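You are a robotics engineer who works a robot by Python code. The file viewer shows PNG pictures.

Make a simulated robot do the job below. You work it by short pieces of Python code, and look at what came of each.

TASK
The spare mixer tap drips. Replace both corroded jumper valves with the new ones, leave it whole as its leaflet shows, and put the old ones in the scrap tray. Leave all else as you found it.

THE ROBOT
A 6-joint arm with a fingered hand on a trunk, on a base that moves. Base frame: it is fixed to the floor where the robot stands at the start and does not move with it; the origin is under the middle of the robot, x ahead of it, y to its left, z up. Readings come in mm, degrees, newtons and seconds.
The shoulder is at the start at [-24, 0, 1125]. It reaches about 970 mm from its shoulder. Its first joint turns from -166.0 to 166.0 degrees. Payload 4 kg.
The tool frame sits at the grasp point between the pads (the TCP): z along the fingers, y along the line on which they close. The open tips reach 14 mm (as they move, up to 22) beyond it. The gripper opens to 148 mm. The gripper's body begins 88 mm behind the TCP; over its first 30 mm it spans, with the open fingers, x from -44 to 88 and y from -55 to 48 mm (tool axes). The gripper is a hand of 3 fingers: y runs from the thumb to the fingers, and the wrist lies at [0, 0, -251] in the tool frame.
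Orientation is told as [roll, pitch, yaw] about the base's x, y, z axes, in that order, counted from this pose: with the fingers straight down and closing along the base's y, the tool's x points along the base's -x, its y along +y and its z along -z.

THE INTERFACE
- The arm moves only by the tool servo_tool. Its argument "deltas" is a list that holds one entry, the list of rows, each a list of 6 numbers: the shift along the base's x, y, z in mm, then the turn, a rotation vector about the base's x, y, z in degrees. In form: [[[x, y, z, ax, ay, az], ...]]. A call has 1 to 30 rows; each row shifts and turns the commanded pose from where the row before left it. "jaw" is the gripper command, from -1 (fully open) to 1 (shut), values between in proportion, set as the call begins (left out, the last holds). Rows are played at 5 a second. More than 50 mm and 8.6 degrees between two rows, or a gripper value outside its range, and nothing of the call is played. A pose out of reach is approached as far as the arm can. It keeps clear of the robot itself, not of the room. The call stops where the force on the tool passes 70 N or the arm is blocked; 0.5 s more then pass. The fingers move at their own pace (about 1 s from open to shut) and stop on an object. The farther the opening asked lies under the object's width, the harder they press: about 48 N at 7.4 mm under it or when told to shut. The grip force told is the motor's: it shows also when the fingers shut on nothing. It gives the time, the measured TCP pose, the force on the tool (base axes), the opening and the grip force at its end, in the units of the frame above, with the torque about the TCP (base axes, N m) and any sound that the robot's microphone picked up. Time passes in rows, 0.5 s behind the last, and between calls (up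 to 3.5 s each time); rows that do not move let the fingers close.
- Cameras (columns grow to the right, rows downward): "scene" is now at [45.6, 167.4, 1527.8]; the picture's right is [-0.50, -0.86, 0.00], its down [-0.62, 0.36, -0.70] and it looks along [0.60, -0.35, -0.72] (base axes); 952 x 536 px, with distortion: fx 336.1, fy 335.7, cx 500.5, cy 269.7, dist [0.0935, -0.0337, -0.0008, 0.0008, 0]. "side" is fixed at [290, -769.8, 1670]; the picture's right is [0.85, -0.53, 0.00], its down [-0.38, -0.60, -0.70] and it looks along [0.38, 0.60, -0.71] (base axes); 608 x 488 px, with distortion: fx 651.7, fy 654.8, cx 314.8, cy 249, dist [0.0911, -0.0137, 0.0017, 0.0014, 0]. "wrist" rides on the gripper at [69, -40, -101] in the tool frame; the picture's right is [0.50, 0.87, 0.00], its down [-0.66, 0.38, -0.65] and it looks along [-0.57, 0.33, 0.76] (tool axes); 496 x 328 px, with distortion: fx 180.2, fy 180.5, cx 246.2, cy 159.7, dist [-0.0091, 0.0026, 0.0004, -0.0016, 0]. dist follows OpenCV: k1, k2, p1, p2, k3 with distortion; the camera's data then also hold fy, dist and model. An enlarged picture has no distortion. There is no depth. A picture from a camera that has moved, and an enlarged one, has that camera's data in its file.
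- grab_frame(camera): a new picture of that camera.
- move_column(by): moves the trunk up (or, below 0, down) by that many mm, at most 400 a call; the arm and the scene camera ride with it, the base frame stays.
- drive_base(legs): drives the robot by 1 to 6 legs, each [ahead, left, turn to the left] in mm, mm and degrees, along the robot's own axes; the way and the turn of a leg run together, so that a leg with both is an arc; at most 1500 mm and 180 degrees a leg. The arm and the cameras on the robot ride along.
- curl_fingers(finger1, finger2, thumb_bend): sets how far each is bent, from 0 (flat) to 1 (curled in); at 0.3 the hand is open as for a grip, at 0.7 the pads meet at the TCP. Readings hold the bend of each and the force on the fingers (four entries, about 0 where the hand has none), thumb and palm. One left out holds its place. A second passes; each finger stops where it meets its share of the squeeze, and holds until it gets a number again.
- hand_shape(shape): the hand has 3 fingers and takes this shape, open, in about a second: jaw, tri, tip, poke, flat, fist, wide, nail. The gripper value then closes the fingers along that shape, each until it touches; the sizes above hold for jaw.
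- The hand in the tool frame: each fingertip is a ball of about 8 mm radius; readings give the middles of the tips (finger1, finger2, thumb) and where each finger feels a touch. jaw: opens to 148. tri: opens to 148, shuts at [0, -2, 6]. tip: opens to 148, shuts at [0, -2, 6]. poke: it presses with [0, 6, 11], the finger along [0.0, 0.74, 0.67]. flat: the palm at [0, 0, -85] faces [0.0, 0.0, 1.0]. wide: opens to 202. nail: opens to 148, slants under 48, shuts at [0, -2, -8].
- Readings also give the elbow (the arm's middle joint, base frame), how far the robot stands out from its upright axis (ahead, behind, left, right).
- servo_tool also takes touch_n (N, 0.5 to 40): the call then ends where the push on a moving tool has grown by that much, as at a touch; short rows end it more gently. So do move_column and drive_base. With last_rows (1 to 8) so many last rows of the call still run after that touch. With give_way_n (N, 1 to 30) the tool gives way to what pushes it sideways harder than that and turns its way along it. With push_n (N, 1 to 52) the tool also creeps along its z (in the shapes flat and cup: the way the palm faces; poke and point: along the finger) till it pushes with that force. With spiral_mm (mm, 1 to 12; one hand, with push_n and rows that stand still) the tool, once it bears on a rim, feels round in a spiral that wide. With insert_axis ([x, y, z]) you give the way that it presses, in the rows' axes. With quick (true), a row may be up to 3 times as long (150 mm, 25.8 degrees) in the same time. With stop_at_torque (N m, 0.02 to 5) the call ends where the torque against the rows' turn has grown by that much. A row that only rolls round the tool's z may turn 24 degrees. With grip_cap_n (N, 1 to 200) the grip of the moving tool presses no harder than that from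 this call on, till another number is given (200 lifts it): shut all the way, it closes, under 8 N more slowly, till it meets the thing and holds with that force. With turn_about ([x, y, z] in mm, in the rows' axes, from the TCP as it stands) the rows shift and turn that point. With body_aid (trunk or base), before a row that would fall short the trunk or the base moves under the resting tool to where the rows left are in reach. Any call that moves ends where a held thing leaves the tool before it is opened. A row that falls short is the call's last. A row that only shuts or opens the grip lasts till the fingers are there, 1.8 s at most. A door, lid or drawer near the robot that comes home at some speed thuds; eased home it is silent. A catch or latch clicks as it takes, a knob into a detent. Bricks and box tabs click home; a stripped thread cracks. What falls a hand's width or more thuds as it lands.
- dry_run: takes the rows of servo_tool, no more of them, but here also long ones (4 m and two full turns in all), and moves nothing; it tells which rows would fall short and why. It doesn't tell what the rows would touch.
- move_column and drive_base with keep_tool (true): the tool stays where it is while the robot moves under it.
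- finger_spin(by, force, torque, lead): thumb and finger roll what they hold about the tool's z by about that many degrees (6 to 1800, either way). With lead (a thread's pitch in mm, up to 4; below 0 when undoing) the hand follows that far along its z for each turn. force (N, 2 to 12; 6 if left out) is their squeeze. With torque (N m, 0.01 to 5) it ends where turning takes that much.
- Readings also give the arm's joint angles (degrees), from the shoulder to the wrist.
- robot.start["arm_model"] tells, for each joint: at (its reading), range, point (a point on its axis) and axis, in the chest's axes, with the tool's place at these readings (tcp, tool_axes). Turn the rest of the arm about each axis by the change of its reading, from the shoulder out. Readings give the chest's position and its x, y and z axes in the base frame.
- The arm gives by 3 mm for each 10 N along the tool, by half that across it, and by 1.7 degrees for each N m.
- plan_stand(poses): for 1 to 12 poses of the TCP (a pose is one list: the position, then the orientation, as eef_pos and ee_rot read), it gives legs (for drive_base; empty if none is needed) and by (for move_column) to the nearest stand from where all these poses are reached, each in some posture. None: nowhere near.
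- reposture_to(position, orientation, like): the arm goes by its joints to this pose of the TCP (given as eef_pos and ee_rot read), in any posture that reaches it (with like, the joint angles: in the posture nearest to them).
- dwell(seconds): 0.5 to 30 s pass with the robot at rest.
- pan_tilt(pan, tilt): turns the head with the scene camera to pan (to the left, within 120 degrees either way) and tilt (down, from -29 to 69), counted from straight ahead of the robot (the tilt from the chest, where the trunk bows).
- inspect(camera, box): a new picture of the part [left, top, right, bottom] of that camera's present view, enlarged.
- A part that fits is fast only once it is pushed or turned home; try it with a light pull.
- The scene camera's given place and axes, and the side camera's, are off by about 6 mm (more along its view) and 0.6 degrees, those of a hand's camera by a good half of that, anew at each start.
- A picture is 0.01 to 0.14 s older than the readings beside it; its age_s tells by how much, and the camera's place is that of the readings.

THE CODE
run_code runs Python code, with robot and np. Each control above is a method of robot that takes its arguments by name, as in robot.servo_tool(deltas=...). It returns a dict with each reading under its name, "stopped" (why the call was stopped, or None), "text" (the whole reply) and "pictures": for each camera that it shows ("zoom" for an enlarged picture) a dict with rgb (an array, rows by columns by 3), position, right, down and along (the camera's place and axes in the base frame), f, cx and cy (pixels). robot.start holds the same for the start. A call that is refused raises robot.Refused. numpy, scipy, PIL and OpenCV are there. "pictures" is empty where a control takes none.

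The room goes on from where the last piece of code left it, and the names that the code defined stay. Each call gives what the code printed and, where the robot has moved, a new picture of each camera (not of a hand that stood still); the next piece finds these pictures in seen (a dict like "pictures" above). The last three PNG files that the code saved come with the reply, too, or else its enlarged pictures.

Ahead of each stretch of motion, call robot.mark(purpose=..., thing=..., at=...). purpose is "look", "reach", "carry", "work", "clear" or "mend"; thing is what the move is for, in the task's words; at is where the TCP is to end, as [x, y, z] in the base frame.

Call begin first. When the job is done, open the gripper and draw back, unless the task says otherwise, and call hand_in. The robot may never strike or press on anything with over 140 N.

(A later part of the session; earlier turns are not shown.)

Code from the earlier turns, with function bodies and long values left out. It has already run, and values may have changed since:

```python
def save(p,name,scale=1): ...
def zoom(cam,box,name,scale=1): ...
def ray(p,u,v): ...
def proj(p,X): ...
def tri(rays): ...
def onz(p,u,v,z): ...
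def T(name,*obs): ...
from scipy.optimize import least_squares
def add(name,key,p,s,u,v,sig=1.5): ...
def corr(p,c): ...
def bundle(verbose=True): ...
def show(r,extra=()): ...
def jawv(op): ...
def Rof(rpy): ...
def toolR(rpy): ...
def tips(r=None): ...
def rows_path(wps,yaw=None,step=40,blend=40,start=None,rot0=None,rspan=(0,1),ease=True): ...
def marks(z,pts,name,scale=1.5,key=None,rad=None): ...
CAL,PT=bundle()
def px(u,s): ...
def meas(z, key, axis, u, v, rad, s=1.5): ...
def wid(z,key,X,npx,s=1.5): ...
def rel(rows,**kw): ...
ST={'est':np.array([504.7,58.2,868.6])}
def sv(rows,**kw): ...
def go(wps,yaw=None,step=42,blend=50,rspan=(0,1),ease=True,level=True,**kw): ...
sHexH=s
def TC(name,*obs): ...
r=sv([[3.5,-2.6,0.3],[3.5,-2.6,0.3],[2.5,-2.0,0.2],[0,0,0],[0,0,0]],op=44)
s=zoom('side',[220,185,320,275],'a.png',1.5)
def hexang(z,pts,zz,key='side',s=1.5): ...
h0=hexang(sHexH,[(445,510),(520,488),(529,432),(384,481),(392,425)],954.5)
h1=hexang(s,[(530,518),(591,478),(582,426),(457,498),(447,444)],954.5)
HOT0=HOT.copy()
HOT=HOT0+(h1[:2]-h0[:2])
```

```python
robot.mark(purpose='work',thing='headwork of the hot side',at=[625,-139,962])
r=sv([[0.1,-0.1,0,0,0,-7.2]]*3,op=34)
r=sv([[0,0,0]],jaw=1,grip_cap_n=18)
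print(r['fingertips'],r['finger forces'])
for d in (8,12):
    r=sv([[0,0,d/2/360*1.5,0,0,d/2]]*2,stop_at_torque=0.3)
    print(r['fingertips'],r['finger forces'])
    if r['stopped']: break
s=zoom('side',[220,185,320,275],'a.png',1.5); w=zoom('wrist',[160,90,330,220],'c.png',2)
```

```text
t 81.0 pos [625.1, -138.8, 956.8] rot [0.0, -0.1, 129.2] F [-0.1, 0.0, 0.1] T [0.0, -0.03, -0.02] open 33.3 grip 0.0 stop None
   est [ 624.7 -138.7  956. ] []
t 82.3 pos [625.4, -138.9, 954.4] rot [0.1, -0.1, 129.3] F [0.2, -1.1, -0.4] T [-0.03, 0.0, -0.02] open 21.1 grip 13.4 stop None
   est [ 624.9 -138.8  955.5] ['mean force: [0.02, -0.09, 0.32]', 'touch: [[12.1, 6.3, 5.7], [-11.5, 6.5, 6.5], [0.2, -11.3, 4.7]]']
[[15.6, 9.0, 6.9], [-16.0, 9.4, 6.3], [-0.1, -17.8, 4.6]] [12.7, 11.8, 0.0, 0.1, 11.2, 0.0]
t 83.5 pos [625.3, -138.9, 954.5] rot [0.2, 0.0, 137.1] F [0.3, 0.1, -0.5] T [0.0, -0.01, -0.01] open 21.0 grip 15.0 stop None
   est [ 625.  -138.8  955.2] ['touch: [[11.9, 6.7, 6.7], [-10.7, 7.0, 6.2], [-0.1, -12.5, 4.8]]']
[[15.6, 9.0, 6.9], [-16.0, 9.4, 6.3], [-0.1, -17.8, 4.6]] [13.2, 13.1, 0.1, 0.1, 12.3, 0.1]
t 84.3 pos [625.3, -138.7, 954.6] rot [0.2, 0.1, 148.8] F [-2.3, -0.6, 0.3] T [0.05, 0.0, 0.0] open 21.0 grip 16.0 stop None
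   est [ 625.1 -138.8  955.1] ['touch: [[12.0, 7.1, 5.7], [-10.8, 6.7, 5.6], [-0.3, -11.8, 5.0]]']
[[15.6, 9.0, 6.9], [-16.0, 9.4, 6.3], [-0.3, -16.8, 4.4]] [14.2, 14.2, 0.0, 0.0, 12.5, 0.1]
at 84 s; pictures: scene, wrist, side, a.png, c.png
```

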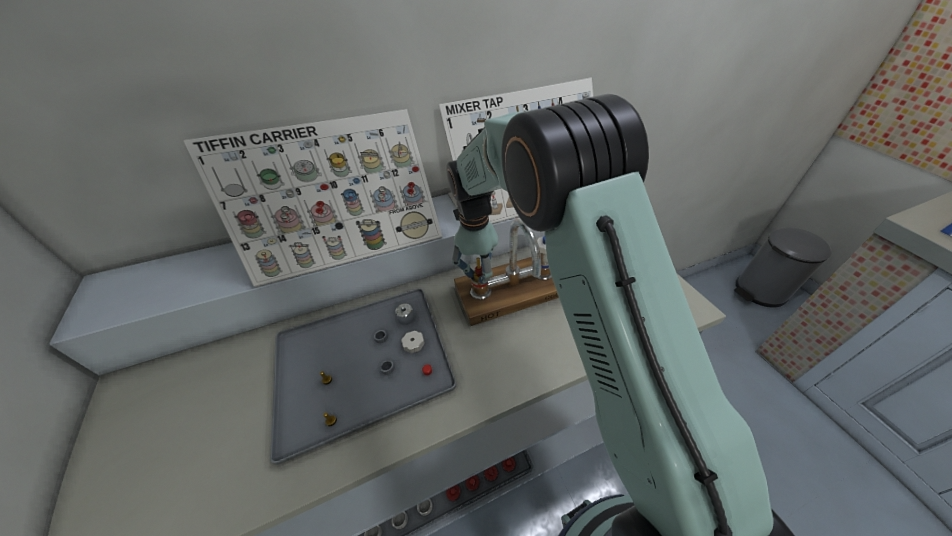

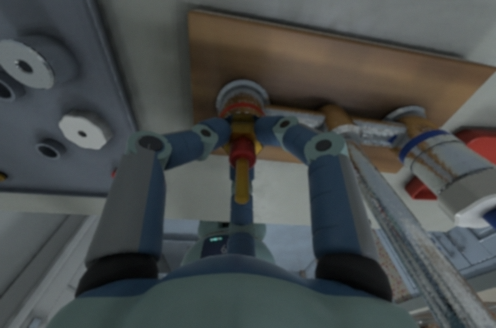

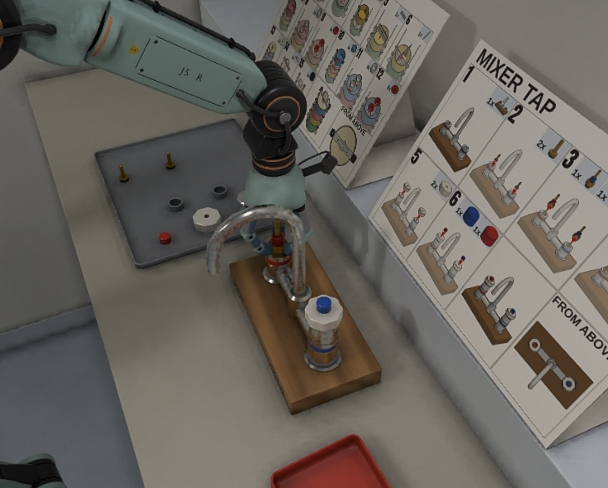

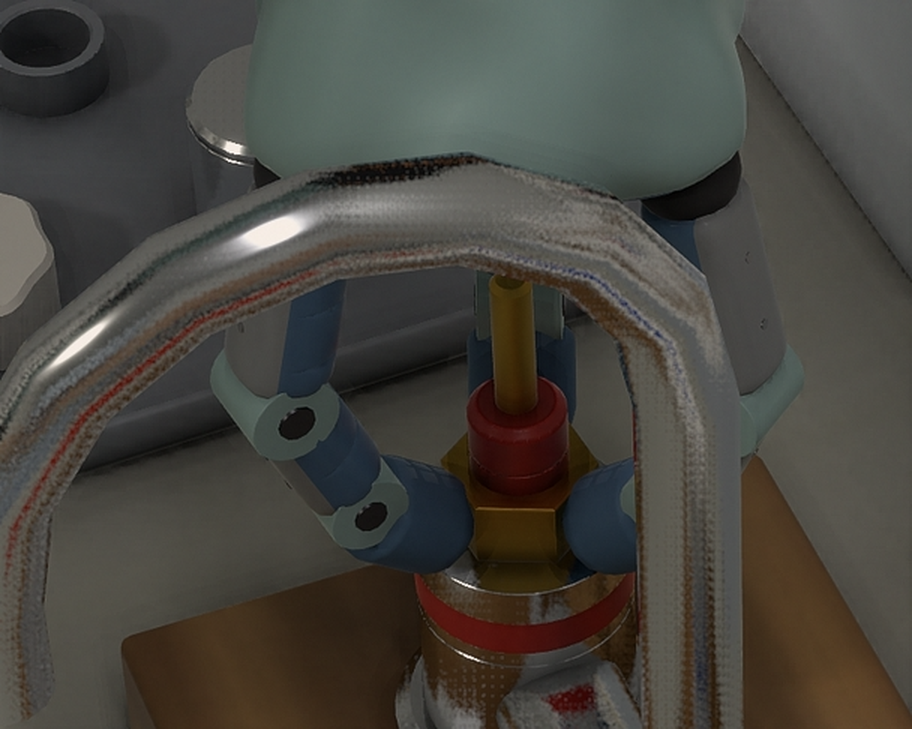

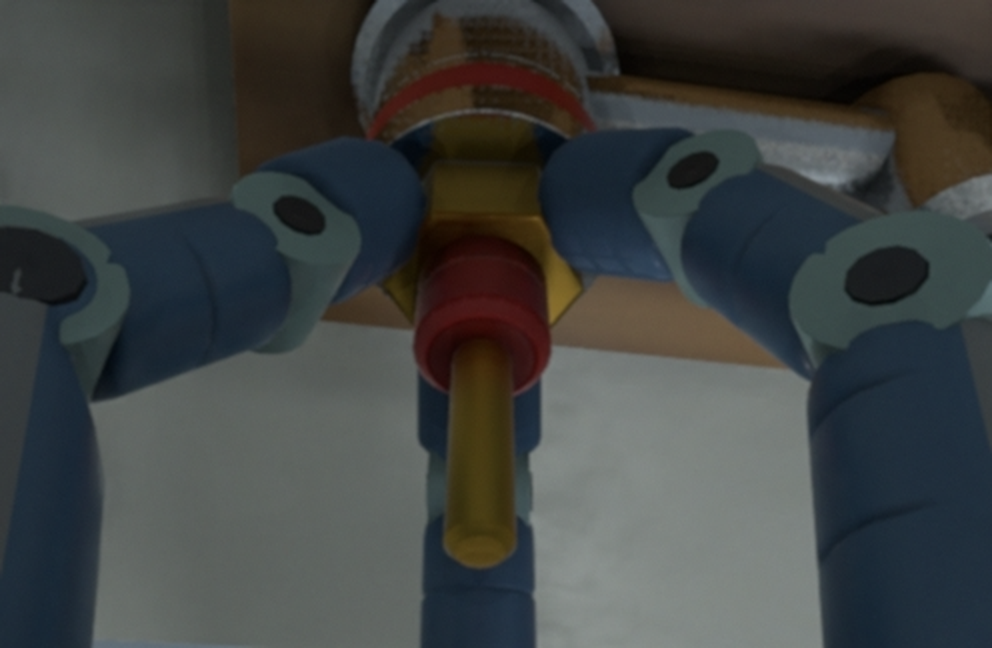

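```python
def twist(deg,pitch,**kw):
    n=int(np.ceil(abs(deg)/22.0)); w=np.ones(n+1); w[0]=w[-1]=0.5; w=w/w.sum()*deg
    rows=np.zeros((n+1,6)); rows[:,5]=w; rows[:,2]=w/360*pitch
    return sv(rows,**kw)
sPrev=s
try:
    r=twist(200,1.5,stop_at_torque=0.25)
    print(r['fingertips'],r['finger forces'],r['joint angles'])
except robot.Refused as e: print(e)
s=zoom('side',[220,185,320,275],'a.png',1.5); w=zoom('wrist',[160,90,330,220],'c.png',2)
```

```text
t 86.9 pos [625.6, -138.6, 956.1] rot [0.0, -0.2, -10.7] F [-1.1, -2.7, 0.5] T [-0.02, 0.02, -0.08] open 21.0 grip 18.0 stop None
   est [ 625.3 -138.7  956. ] ['touch: [[12.2, 6.3, 5.2], [-10.7, 6.8, 5.8], [-0.2, -13.1, 6.3]]']
[[15.6, 9.0, 6.9], [-14.2, 9.3, 6.2], [-0.2, -18.0, 5.9]] [16.1, 15.1, 0.1, 0.0, 17.2, 0.0] [7.1, 34.0, 0.0, 84.7, 1.1, 53.6, -86.9]
at 87 s; pictures: scene, wrist, side, a.png, c.png
```

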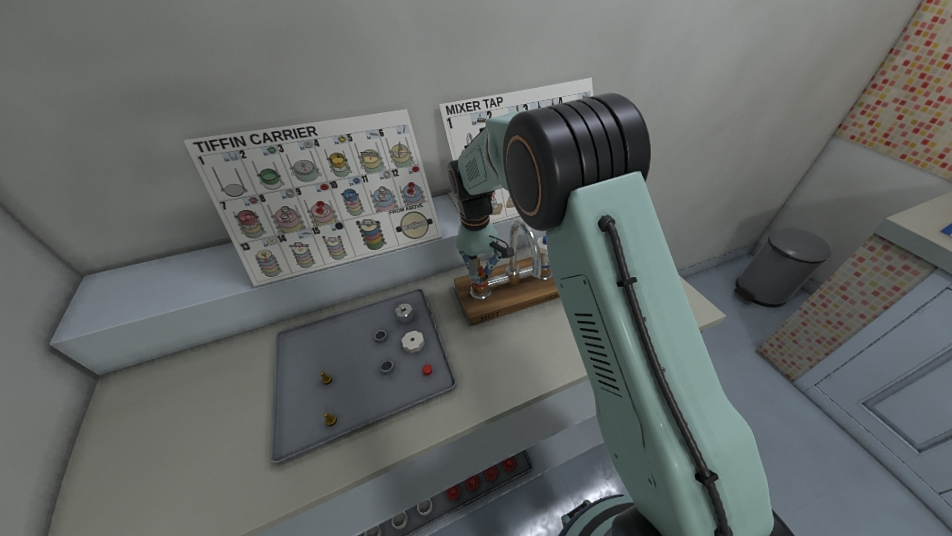

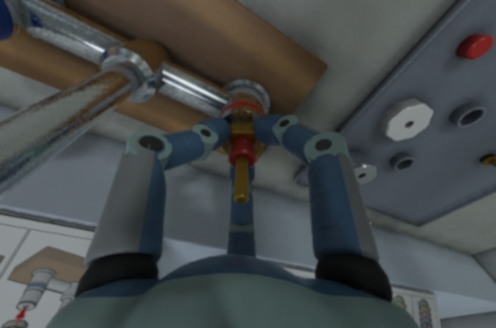

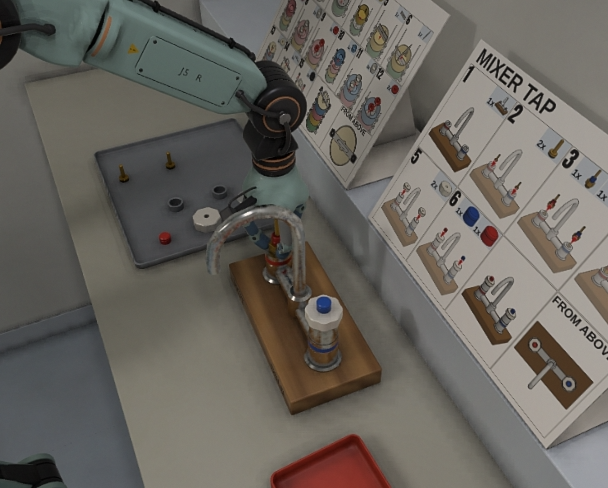

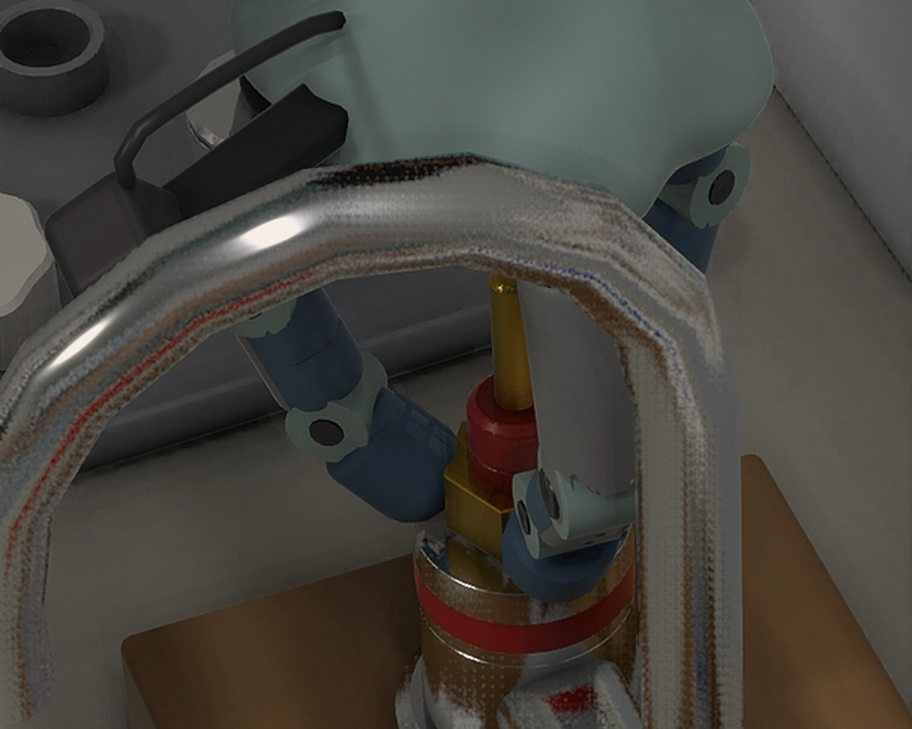

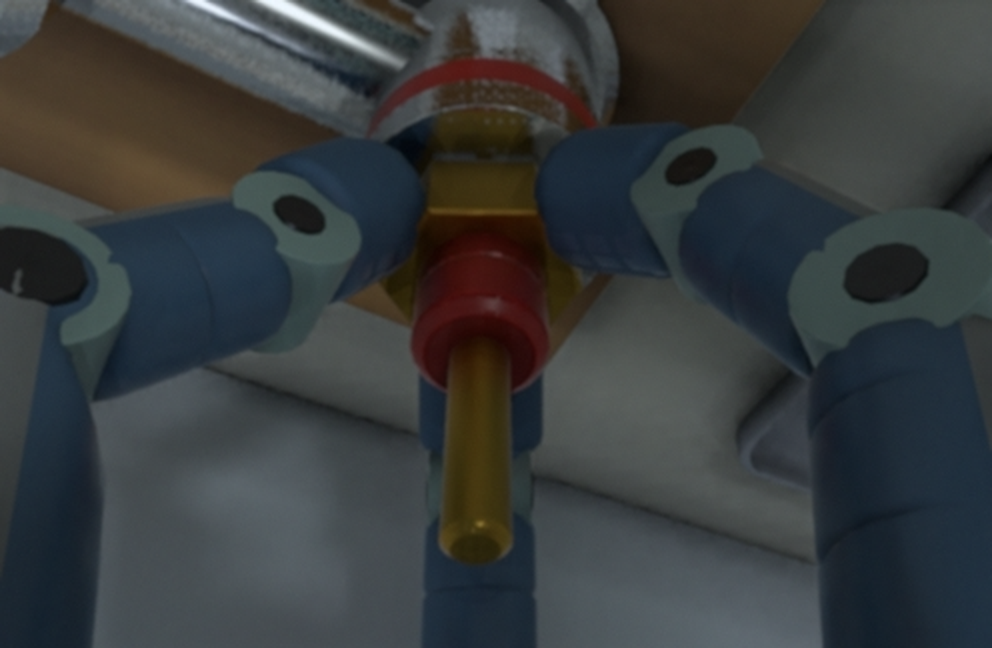

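```python
def trows(deg,dz):
    n=int(np.ceil(abs(deg)/23.0)); w=np.ones(n+1); w[0]=w[-1]=0.5; w=w/w.sum()
    rows=np.zeros((n+1,6)); rows[:,5]=w*deg; rows[:,2]=w*dz
    return rows
Z1=np.zeros((1,6))
def backstroke(deg,dz=0,dxy=(0,0)):
    rows=trows(deg,dz); rows[1,:2]+=dxy
    return sv(np.r_[Z1,rows],op=36)
def undo(deg=240,pitch=1.6,pull=1.5,cap=14):
    rows=np.r_[Z1,trows(deg,deg/360*pitch),[[0,0,pull,0,0,0]],Z1,Z1,Z1]
    r=sv(rows,jaw=1,grip_cap_n=cap,stop_at_torque=0.25); print(r['fingertips'],r['finger forces']); return r
TURN=237
r=backstroke(-240)
r=undo(); TURN+=240
s=zoom('side',[220,185,320,275],'a.png',1.5); w=zoom('wrist',[160,90,330,220],'c.png',2)
```

```text
t 91.1 pos [625.5, -139.0, 956.6] rot [-0.1, -0.3, 109.2] F [-0.7, -0.2, 0.0] T [-0.02, 0.02, 0.0] open 35.7 grip 0.0 stop None
   est [ 625.3 -138.8  956.2] []
t 95.5 pos [625.9, -139.8, 958.7] rot [0.1, 0.2, -10.8] F [0.4, -3.9, -4.8] T [-0.08, 0.07, -0.02] open 20.7 grip 14.1 stop None
   est [ 625.5 -139.1  958.7] ['mean force: [0.78, -3.35, -3.5]', 'touch: [[12.1, 6.1, 6.1], [-11.1, 6.6, 5.1], [0.3, -12.6, 6.1]]']
[[14.9, 9.1, 6.2], [-15.9, 8.8, 4.8], [-0.1, -18.6, 6.6]] [13.5, 11.1, 0.0, 0.0, 15.2, 0.0]
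at 96 s; pictures: scene, wrist, side, a.png, c.png
```

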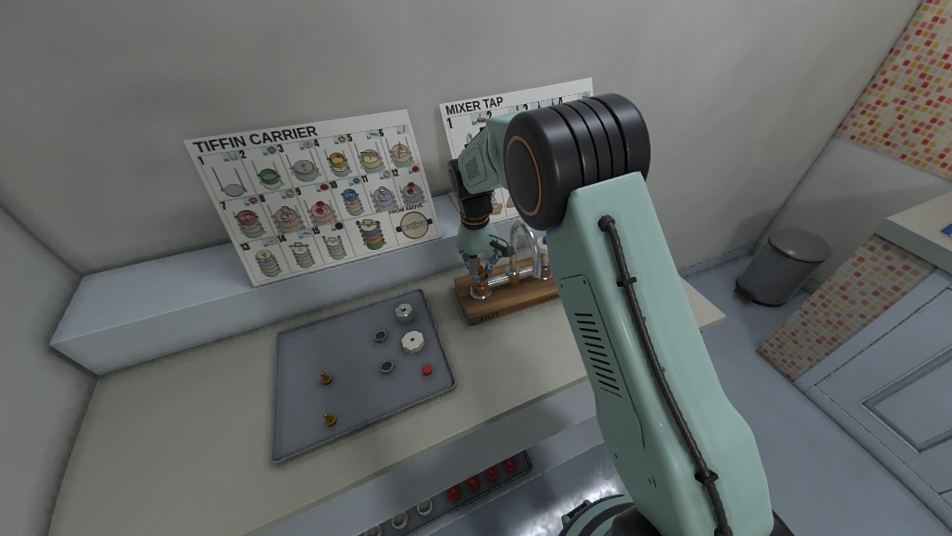

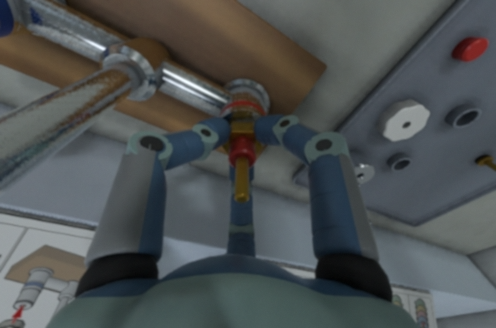

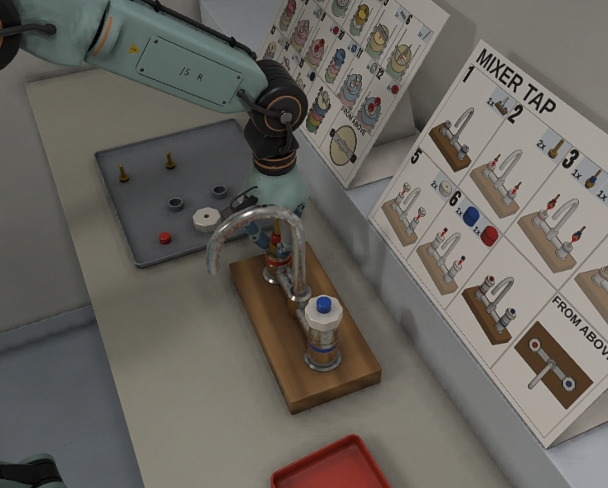

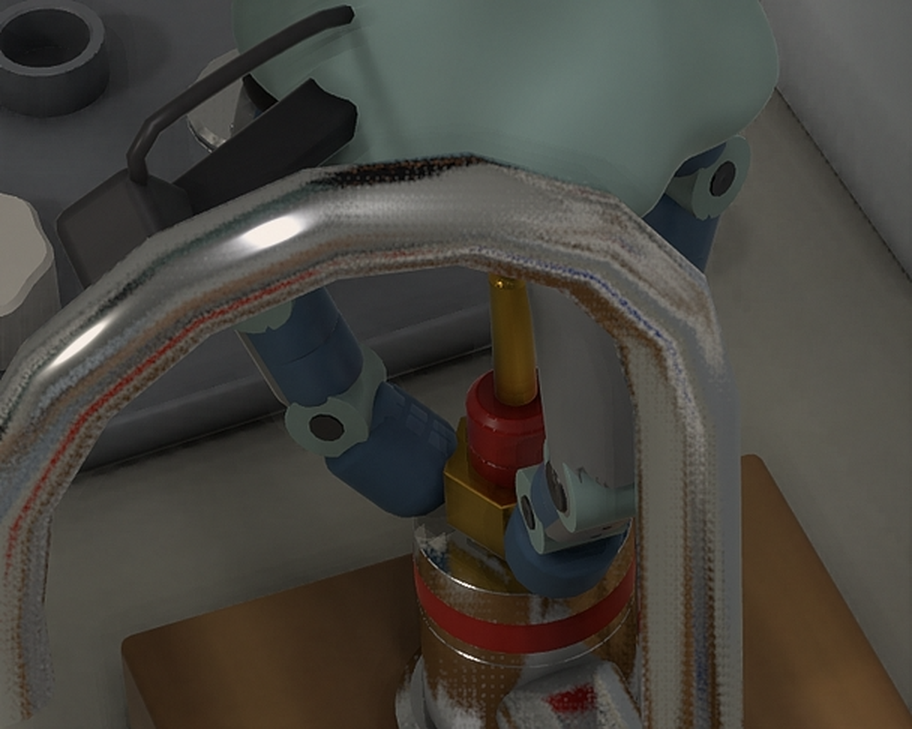

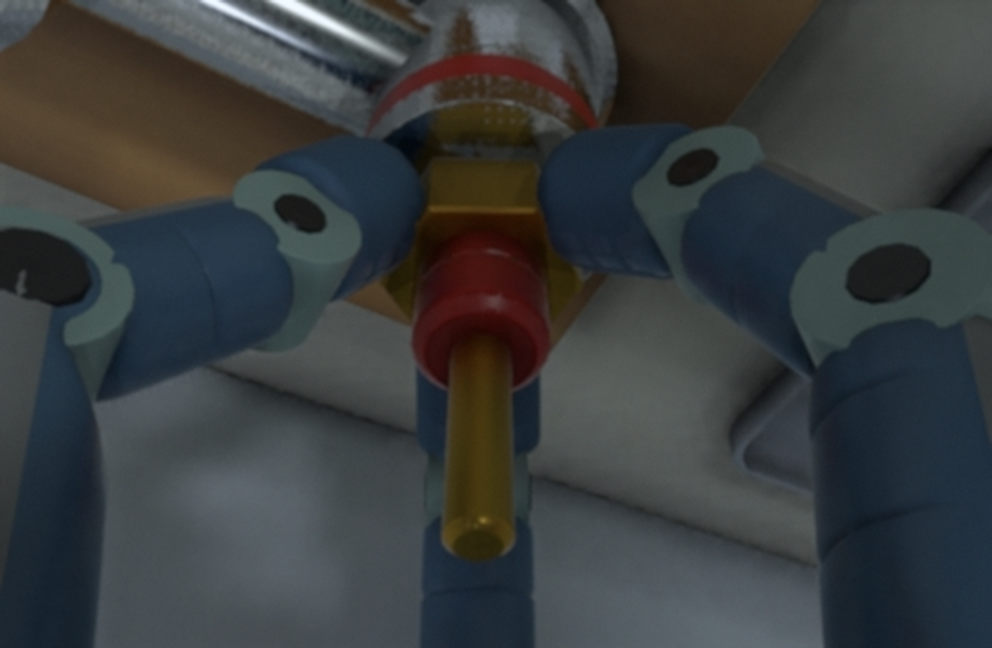

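```python
r=backstroke(-240,-1.1,(-0.2,-0.6))
r=undo(pitch=2.0); TURN+=240
s=zoom('side',[220,185,320,275],'a.png',1.5); w=zoom('wrist',[160,90,330,220],'c.png',2)
```

```text
t 99.6 pos [624.8, -139.5, 958.0] rot [0.2, -0.2, 108.9] F [0.1, 0.2, 0.2] T [0.0, -0.01, -0.01] open 36.4 grip 0.0 stop None
   est [ 625.2 -139.6  957.7] []
t 103.6 pos [624.4, -141.0, 960.2] rot [0.1, -0.2, -11.0] F [-0.6, 1.4, -2.1] T [0.0, 0.03, -0.03] open 20.5 grip 13.8 stop None
   est [ 624.9 -140.1  960.5] ['mean force: [-0.01, 0.1, -1.78]', 'touch: [[12.3, 6.3, 5.8], [-10.7, 6.8, 6.1], [-0.5, -13.1, 5.7]]']
[[15.7, 8.8, 5.5], [-15.7, 9.8, 5.6], [-0.1, -17.6, 5.8]] [13.3, 10.9, 0.1, 0.0, 12.1, 0.0]
at 104 s; pictures: scene, wrist, side, a.png, c.png
```

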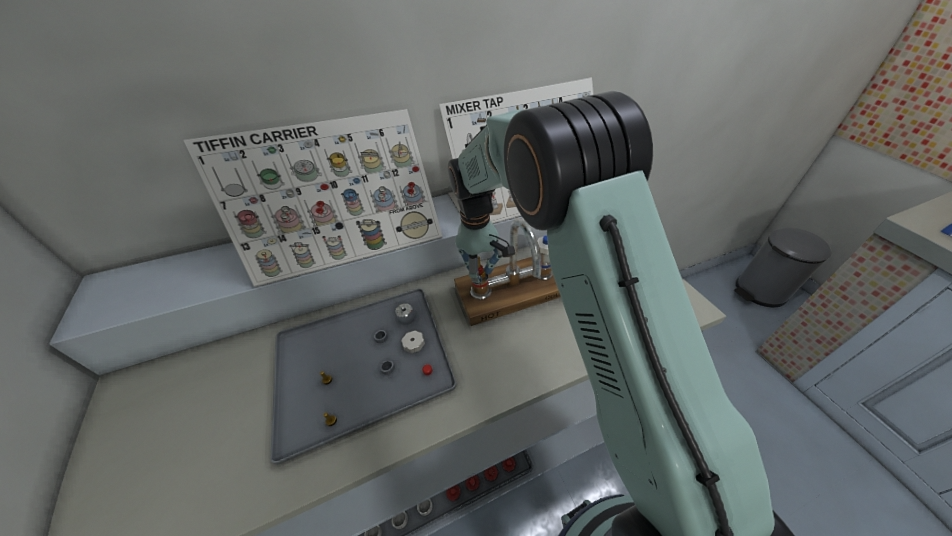

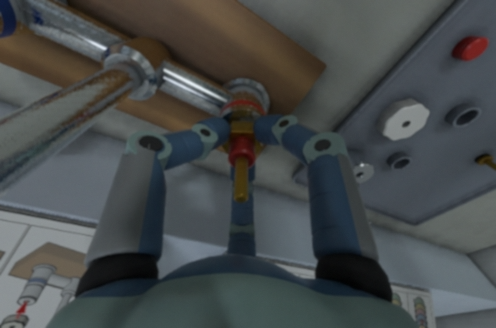

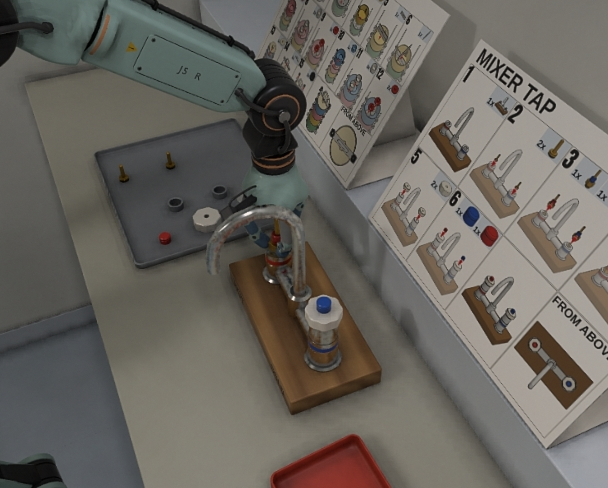

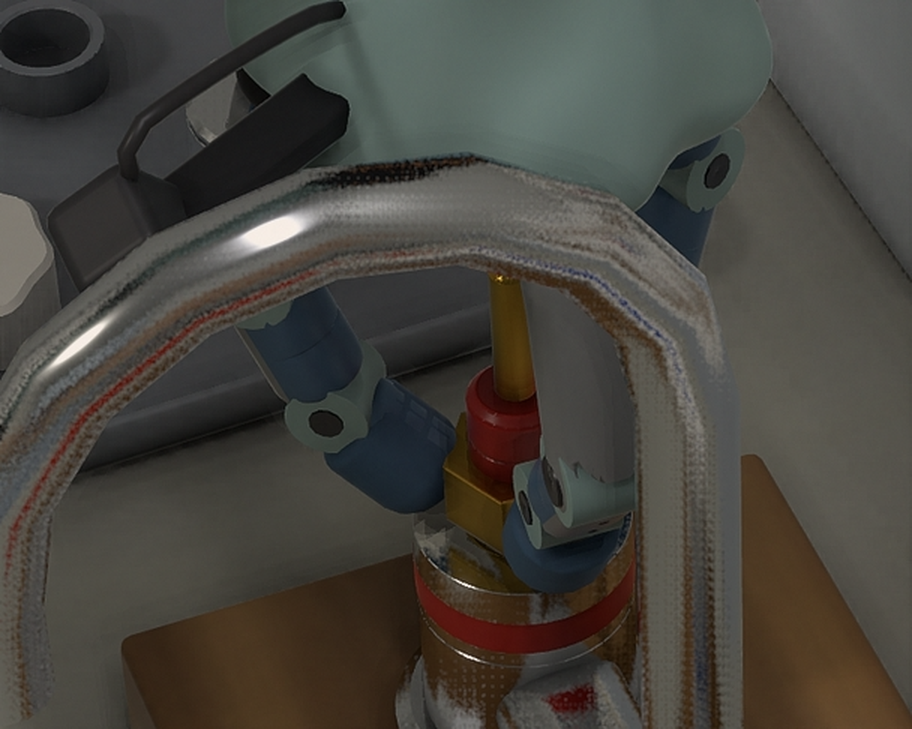

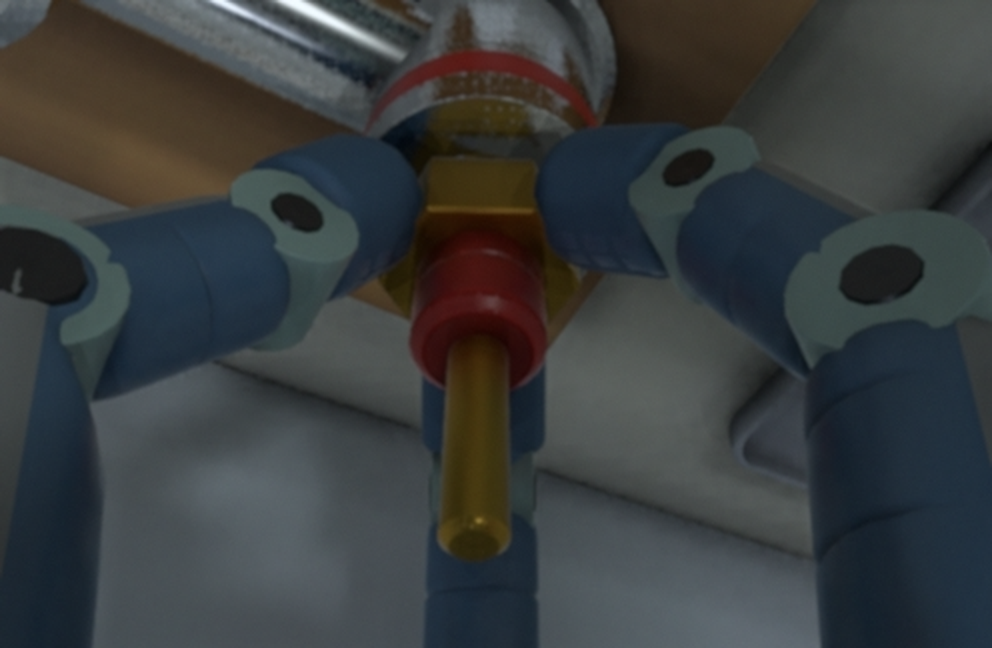

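```python
r=backstroke(-240,-1.4)
r=undo(pitch=2.0,pull=2.0); TURN+=240
s=zoom('side',[220,185,320,275],'a.png',1.5); w=zoom('wrist',[160,90,330,220],'c.png',2)
```

```text
t 107.3 pos [624.5, -139.7, 959.0] rot [0.3, 0.1, 108.7] F [-0.1, -1.2, 0.3] T [-0.02, -0.01, 0.04] open 36.1 grip 0.1 stop None
   est [ 624.8 -139.9  959. ] []
t 111.2 pos [625.6, -140.0, 960.7] rot [0.4, -0.1, -11.2] F [-0.5, -0.3, -5.5] T [-0.06, 0.0, -0.02] open 22.0 grip 14.2 stop None
   est [ 625.  -140.   961.9] ['mean force: [0.09, -0.07, -4.14]', 'touch: [[12.2, 6.2, 5.0], [-11.2, 5.1, 6.0], [0.2, -13.3, 5.8]]']
[[16.1, 8.4, 5.0], [-15.1, 9.0, 6.3], [0.4, -17.7, 6.1]] [12.8, 11.3, 0.1, 0.0, 12.7, 0.1]
at 111 s; pictures: scene, wrist, side, a.png, c.png
```

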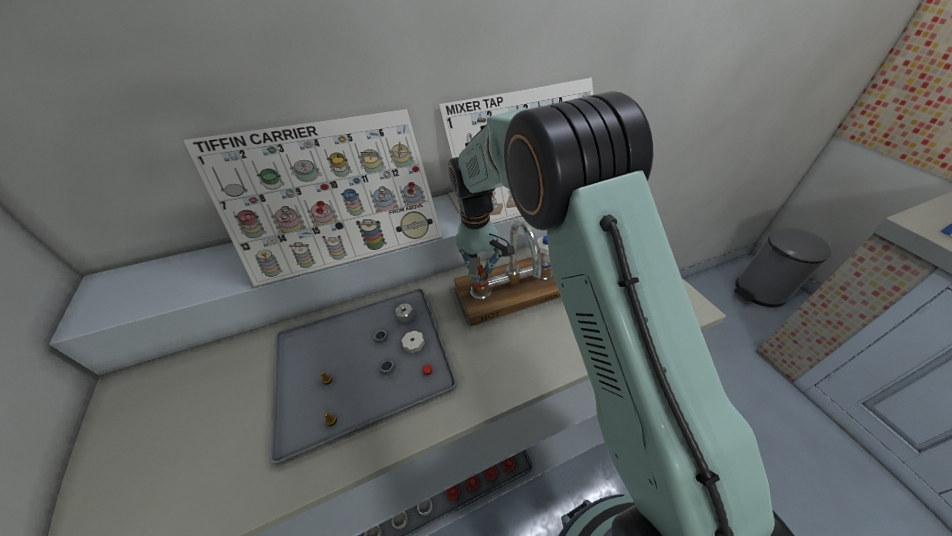

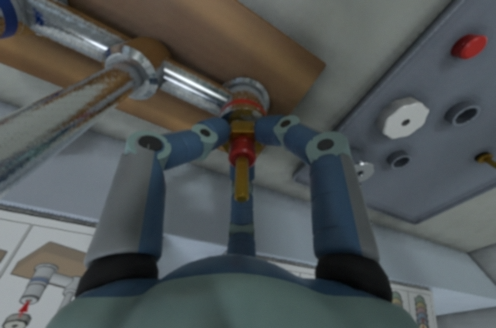

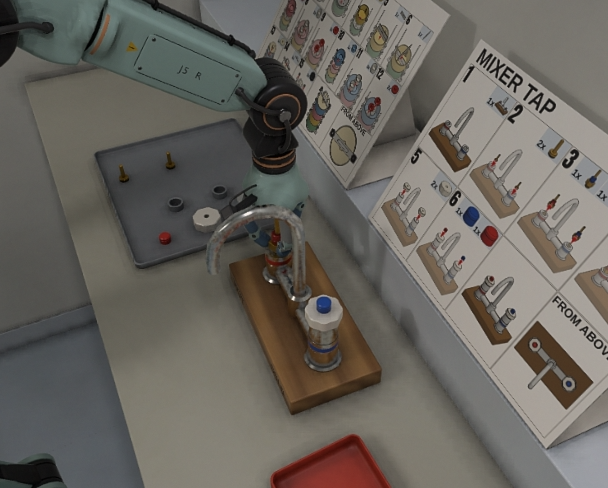

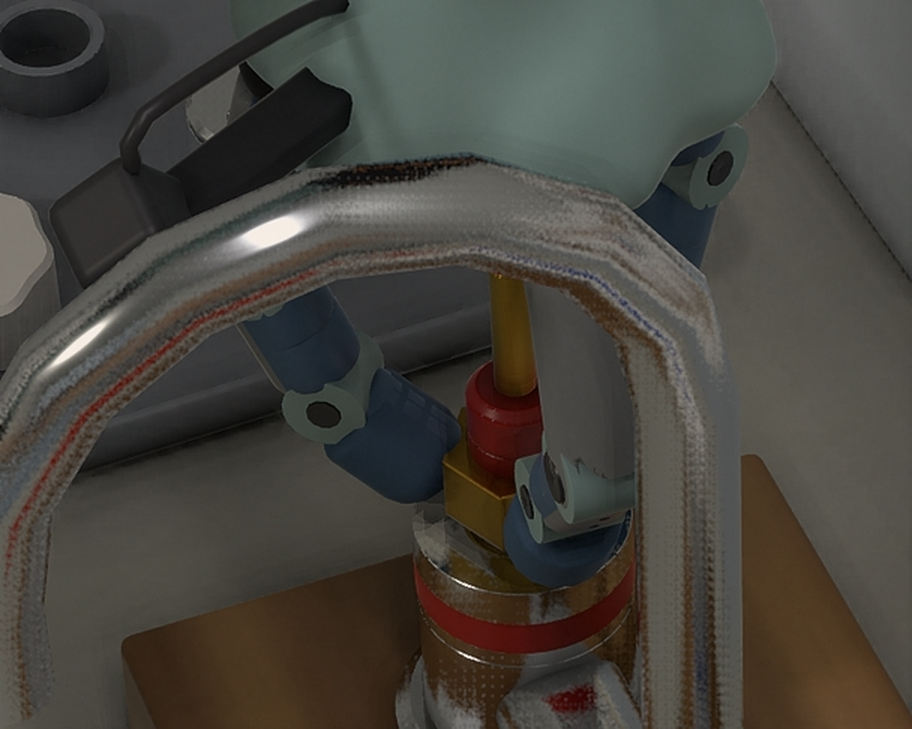

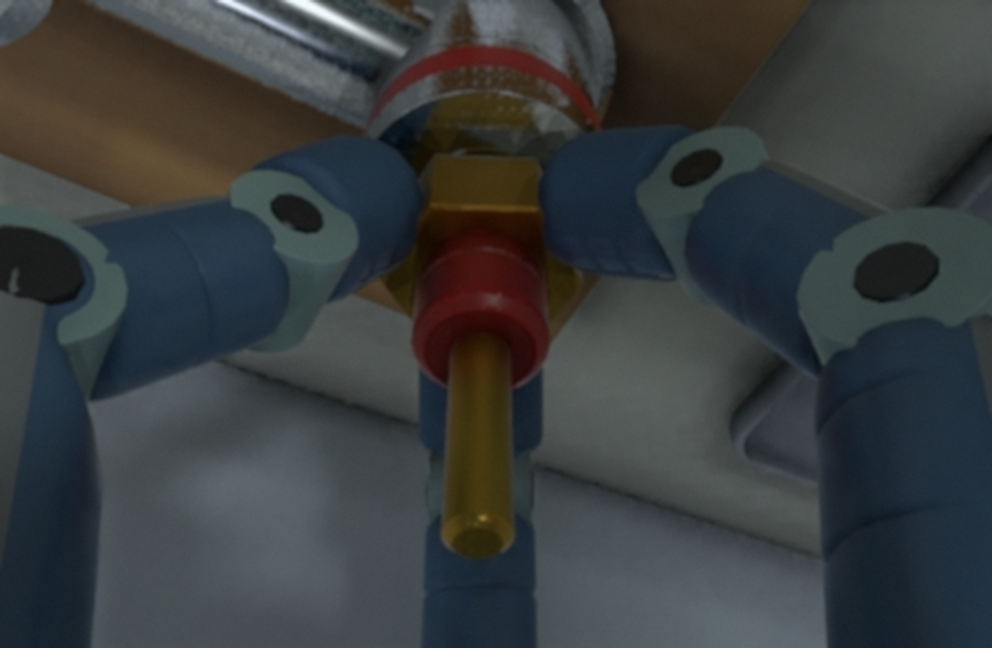

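```python
r=backstroke(-240,-3.2)
r=undo(pitch=1.85,pull=2.0); TURN+=240
s=zoom('side',[220,185,320,275],'a.png',1.5); w=zoom('wrist',[160,90,330,220],'c.png',2)
```

```text
t 115.3 pos [625.3, -139.4, 959.8] rot [0.1, -0.2, 109.0] F [0.1, -0.2, 0.4] T [-0.03, 0.01, -0.02] open 37.1 grip 0.0 stop None
   est [ 625.1 -139.8  959. ] []
t 119.3 pos [624.8, -139.7, 961.7] rot [0.2, 0.1, -11.0] F [0.5, -1.5, -1.2] T [-0.04, 0.0, -0.01] open 22.3 grip 9.8 stop None
   est [ 625.  -139.8  962.1] ['mean force: [0.12, 0.07, -1.6]', 'touch: [[12.5, 6.2, 5.1], [-10.0, 7.1, 5.8], [0.4, -13.5, 6.2]]']
[[17.3, 8.8, 5.7], [-15.5, 9.4, 6.3], [-0.3, -18.3, 5.8]] [8.0, 8.0, 0.0, 0.0, 8.1, 0.1]
at 119 s; pictures: scene, wrist, side, a.png, c.png
```

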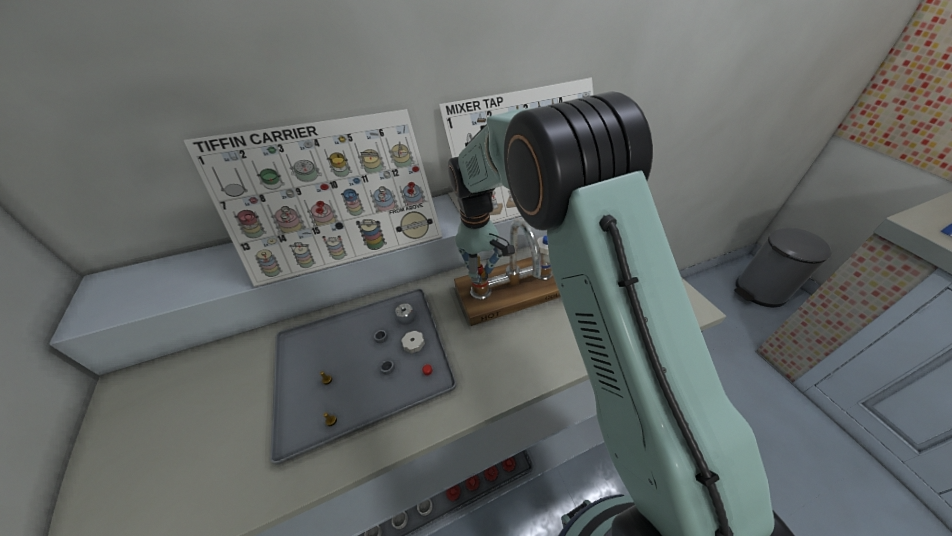

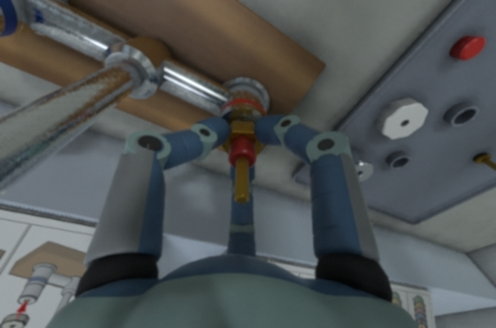

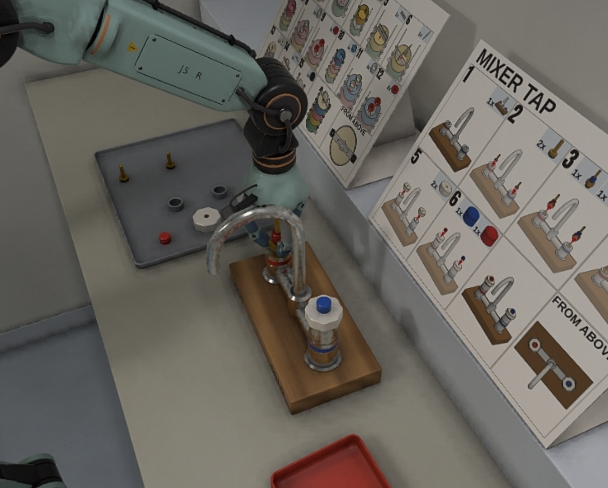

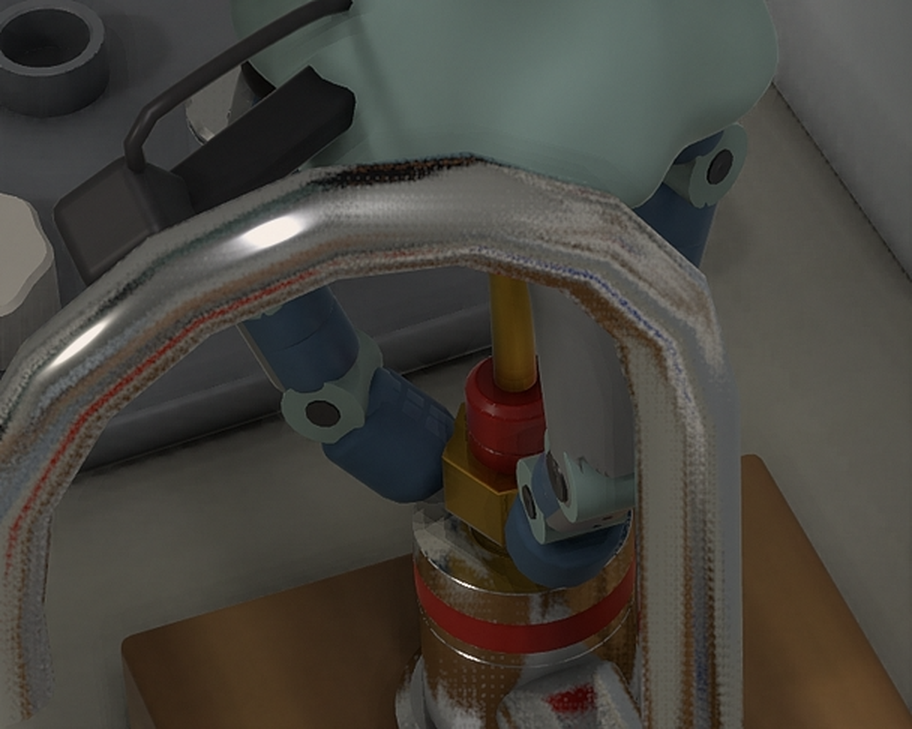

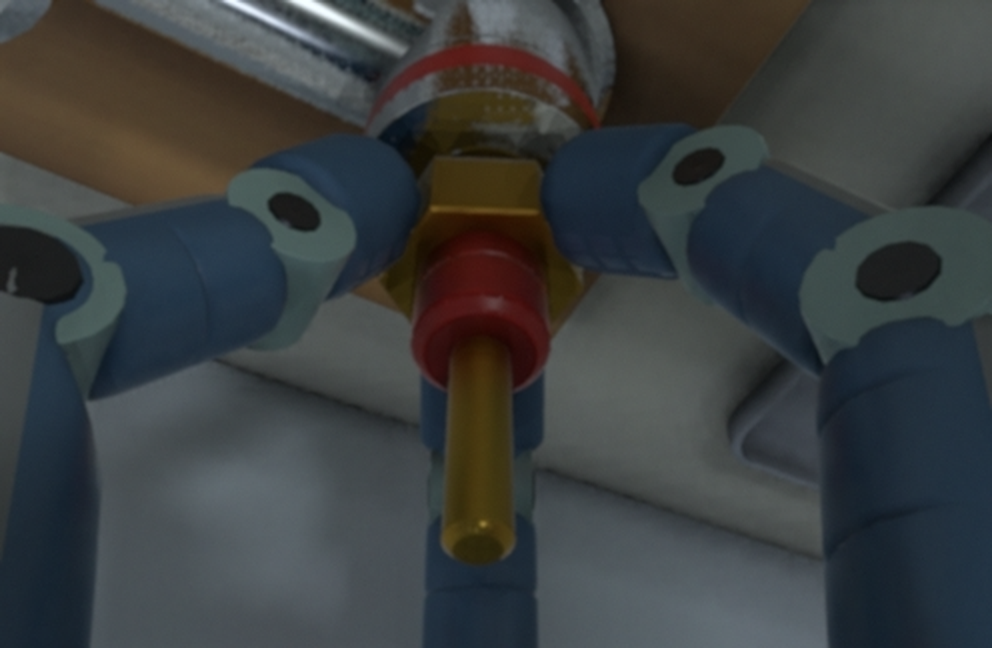

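```python
r=backstroke(-240,-2.0)
r=undo(pitch=1.85,pull=2.5); TURN+=240
s=zoom('side',[220,185,320,275],'a.png',1.5); w=zoom('wrist',[160,90,330,220],'c.png',2)
```

```text
t 123.0 pos [624.4, -139.5, 961.4] rot [-0.1, -0.2, 108.7] F [0.5, -1.0, -0.2] T [-0.01, 0.02, 0.0] open 35.6 grip 0.1 stop None
   est [ 624.8 -139.7  960.5] []
t 127.3 pos [624.6, -141.1, 963.4] rot [0.0, 0.2, -11.1] F [0.2, -0.3, -0.7] T [-0.01, 0.01, 0.02] open 22.4 grip 10.4 stop None
   est [ 624.8 -140.1  964. ] ['mean force: [-0.08, 0.14, -0.43]', 'touch: [[12.1, 6.3, 5.6], [-11.1, 6.5, 6.0], [0.2, -12.7, 5.1]]']
[[17.0, 9.6, 6.1], [-16.4, 9.3, 5.4], [0.0, -17.6, 5.7]] [9.4, 9.4, 0.1, 0.1, 9.1, 0.1]
at 127 s; pictures: scene, wrist, side, a.png, c.png
```

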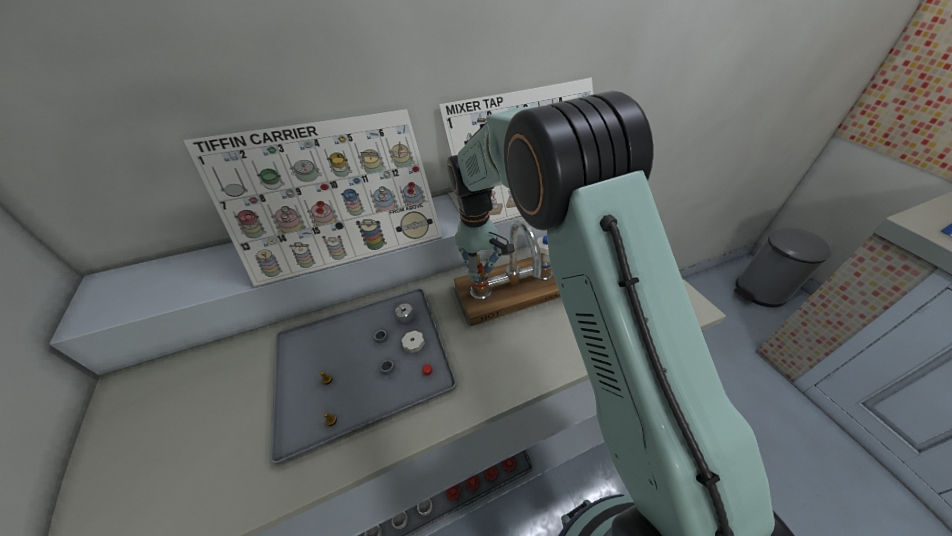

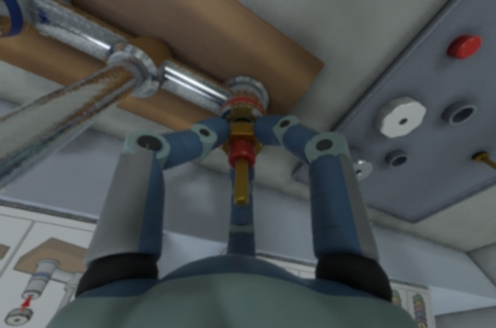

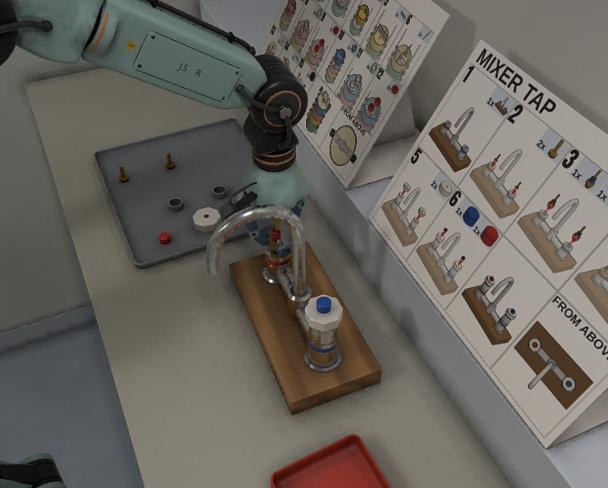

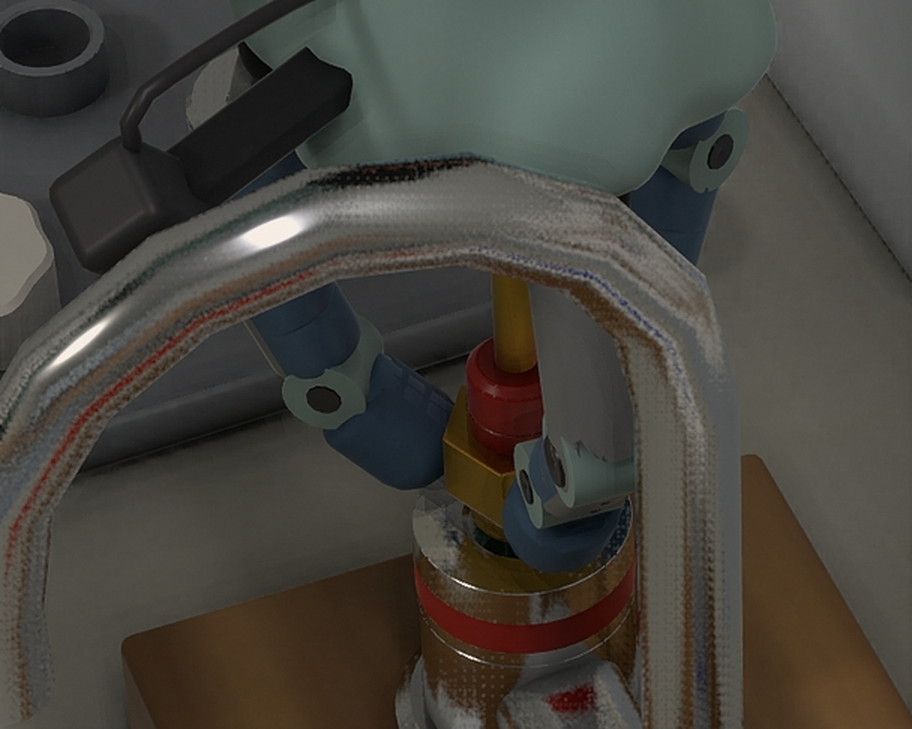

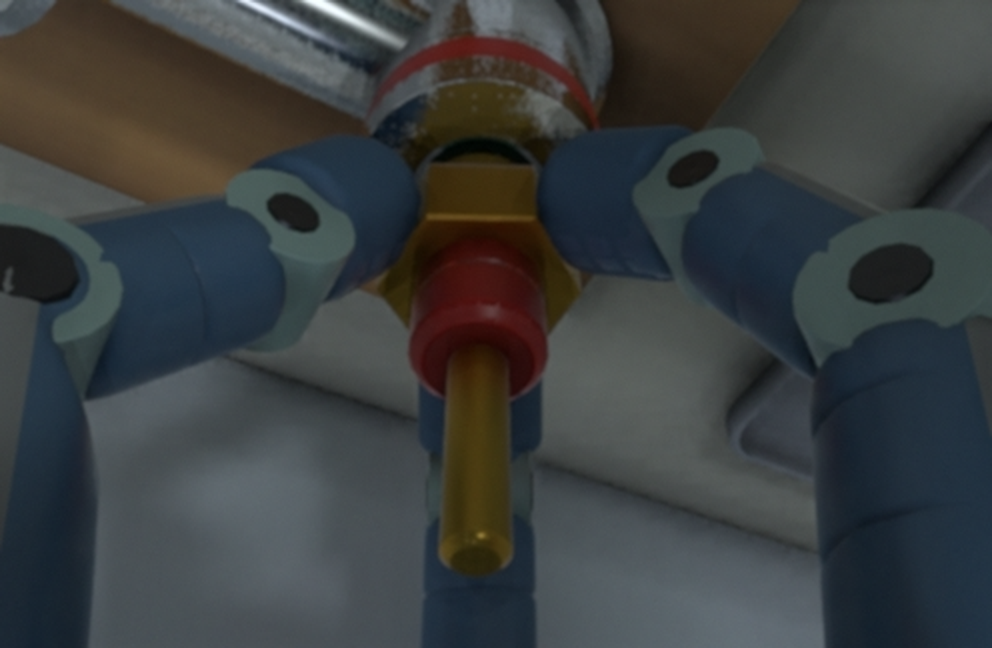

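```python
robot.mark(purpose='carry',thing='headwork of the hot side',at=[559,126,879])
HOT=np.array([624.9,-139.9])
wHWheld=w
r=sv([[0,0,3],[0,0,6],[0,0,10],[0,0,12],[0,0,12],[0,0,7]],jaw=1,grip_cap_n=14)
s=zoom('side',[220,185,320,275],'a.png',1.5); c=zoom('scene',[420,220,560,305],'b.png',1.5); w=zoom('wrist',[160,60,330,190],'c.png',2)
CAL,PT=bundle(False); print(PT['r1'],PT['r2'],PT['vAt'],PT['vBt'],PT['rc'])
```

```text
t 128.9 pos [625.0, -138.9, 1014.2] rot [0.0, 0.1, -11.2] F [0.5, -0.2, -0.8] T [-0.02, -0.03, 0.02] open 22.4 grip 14.1 stop None
   est [ 624.8 -139.7 1014. ] ['touch: [[10.7, 5.4, 4.8], [-11.3, 6.9, 5.9], [-0.5, -13.6, 4.7]]']
[558.5 127.1 864.9] [642.6 116.1 864.9] [506.6 250.9 886.7] [597.7 241.7 886.6] [ 615.8 -131.1 1006. ]
at 129 s; pictures: scene, wrist, side, a.png, b.png, c.png
```

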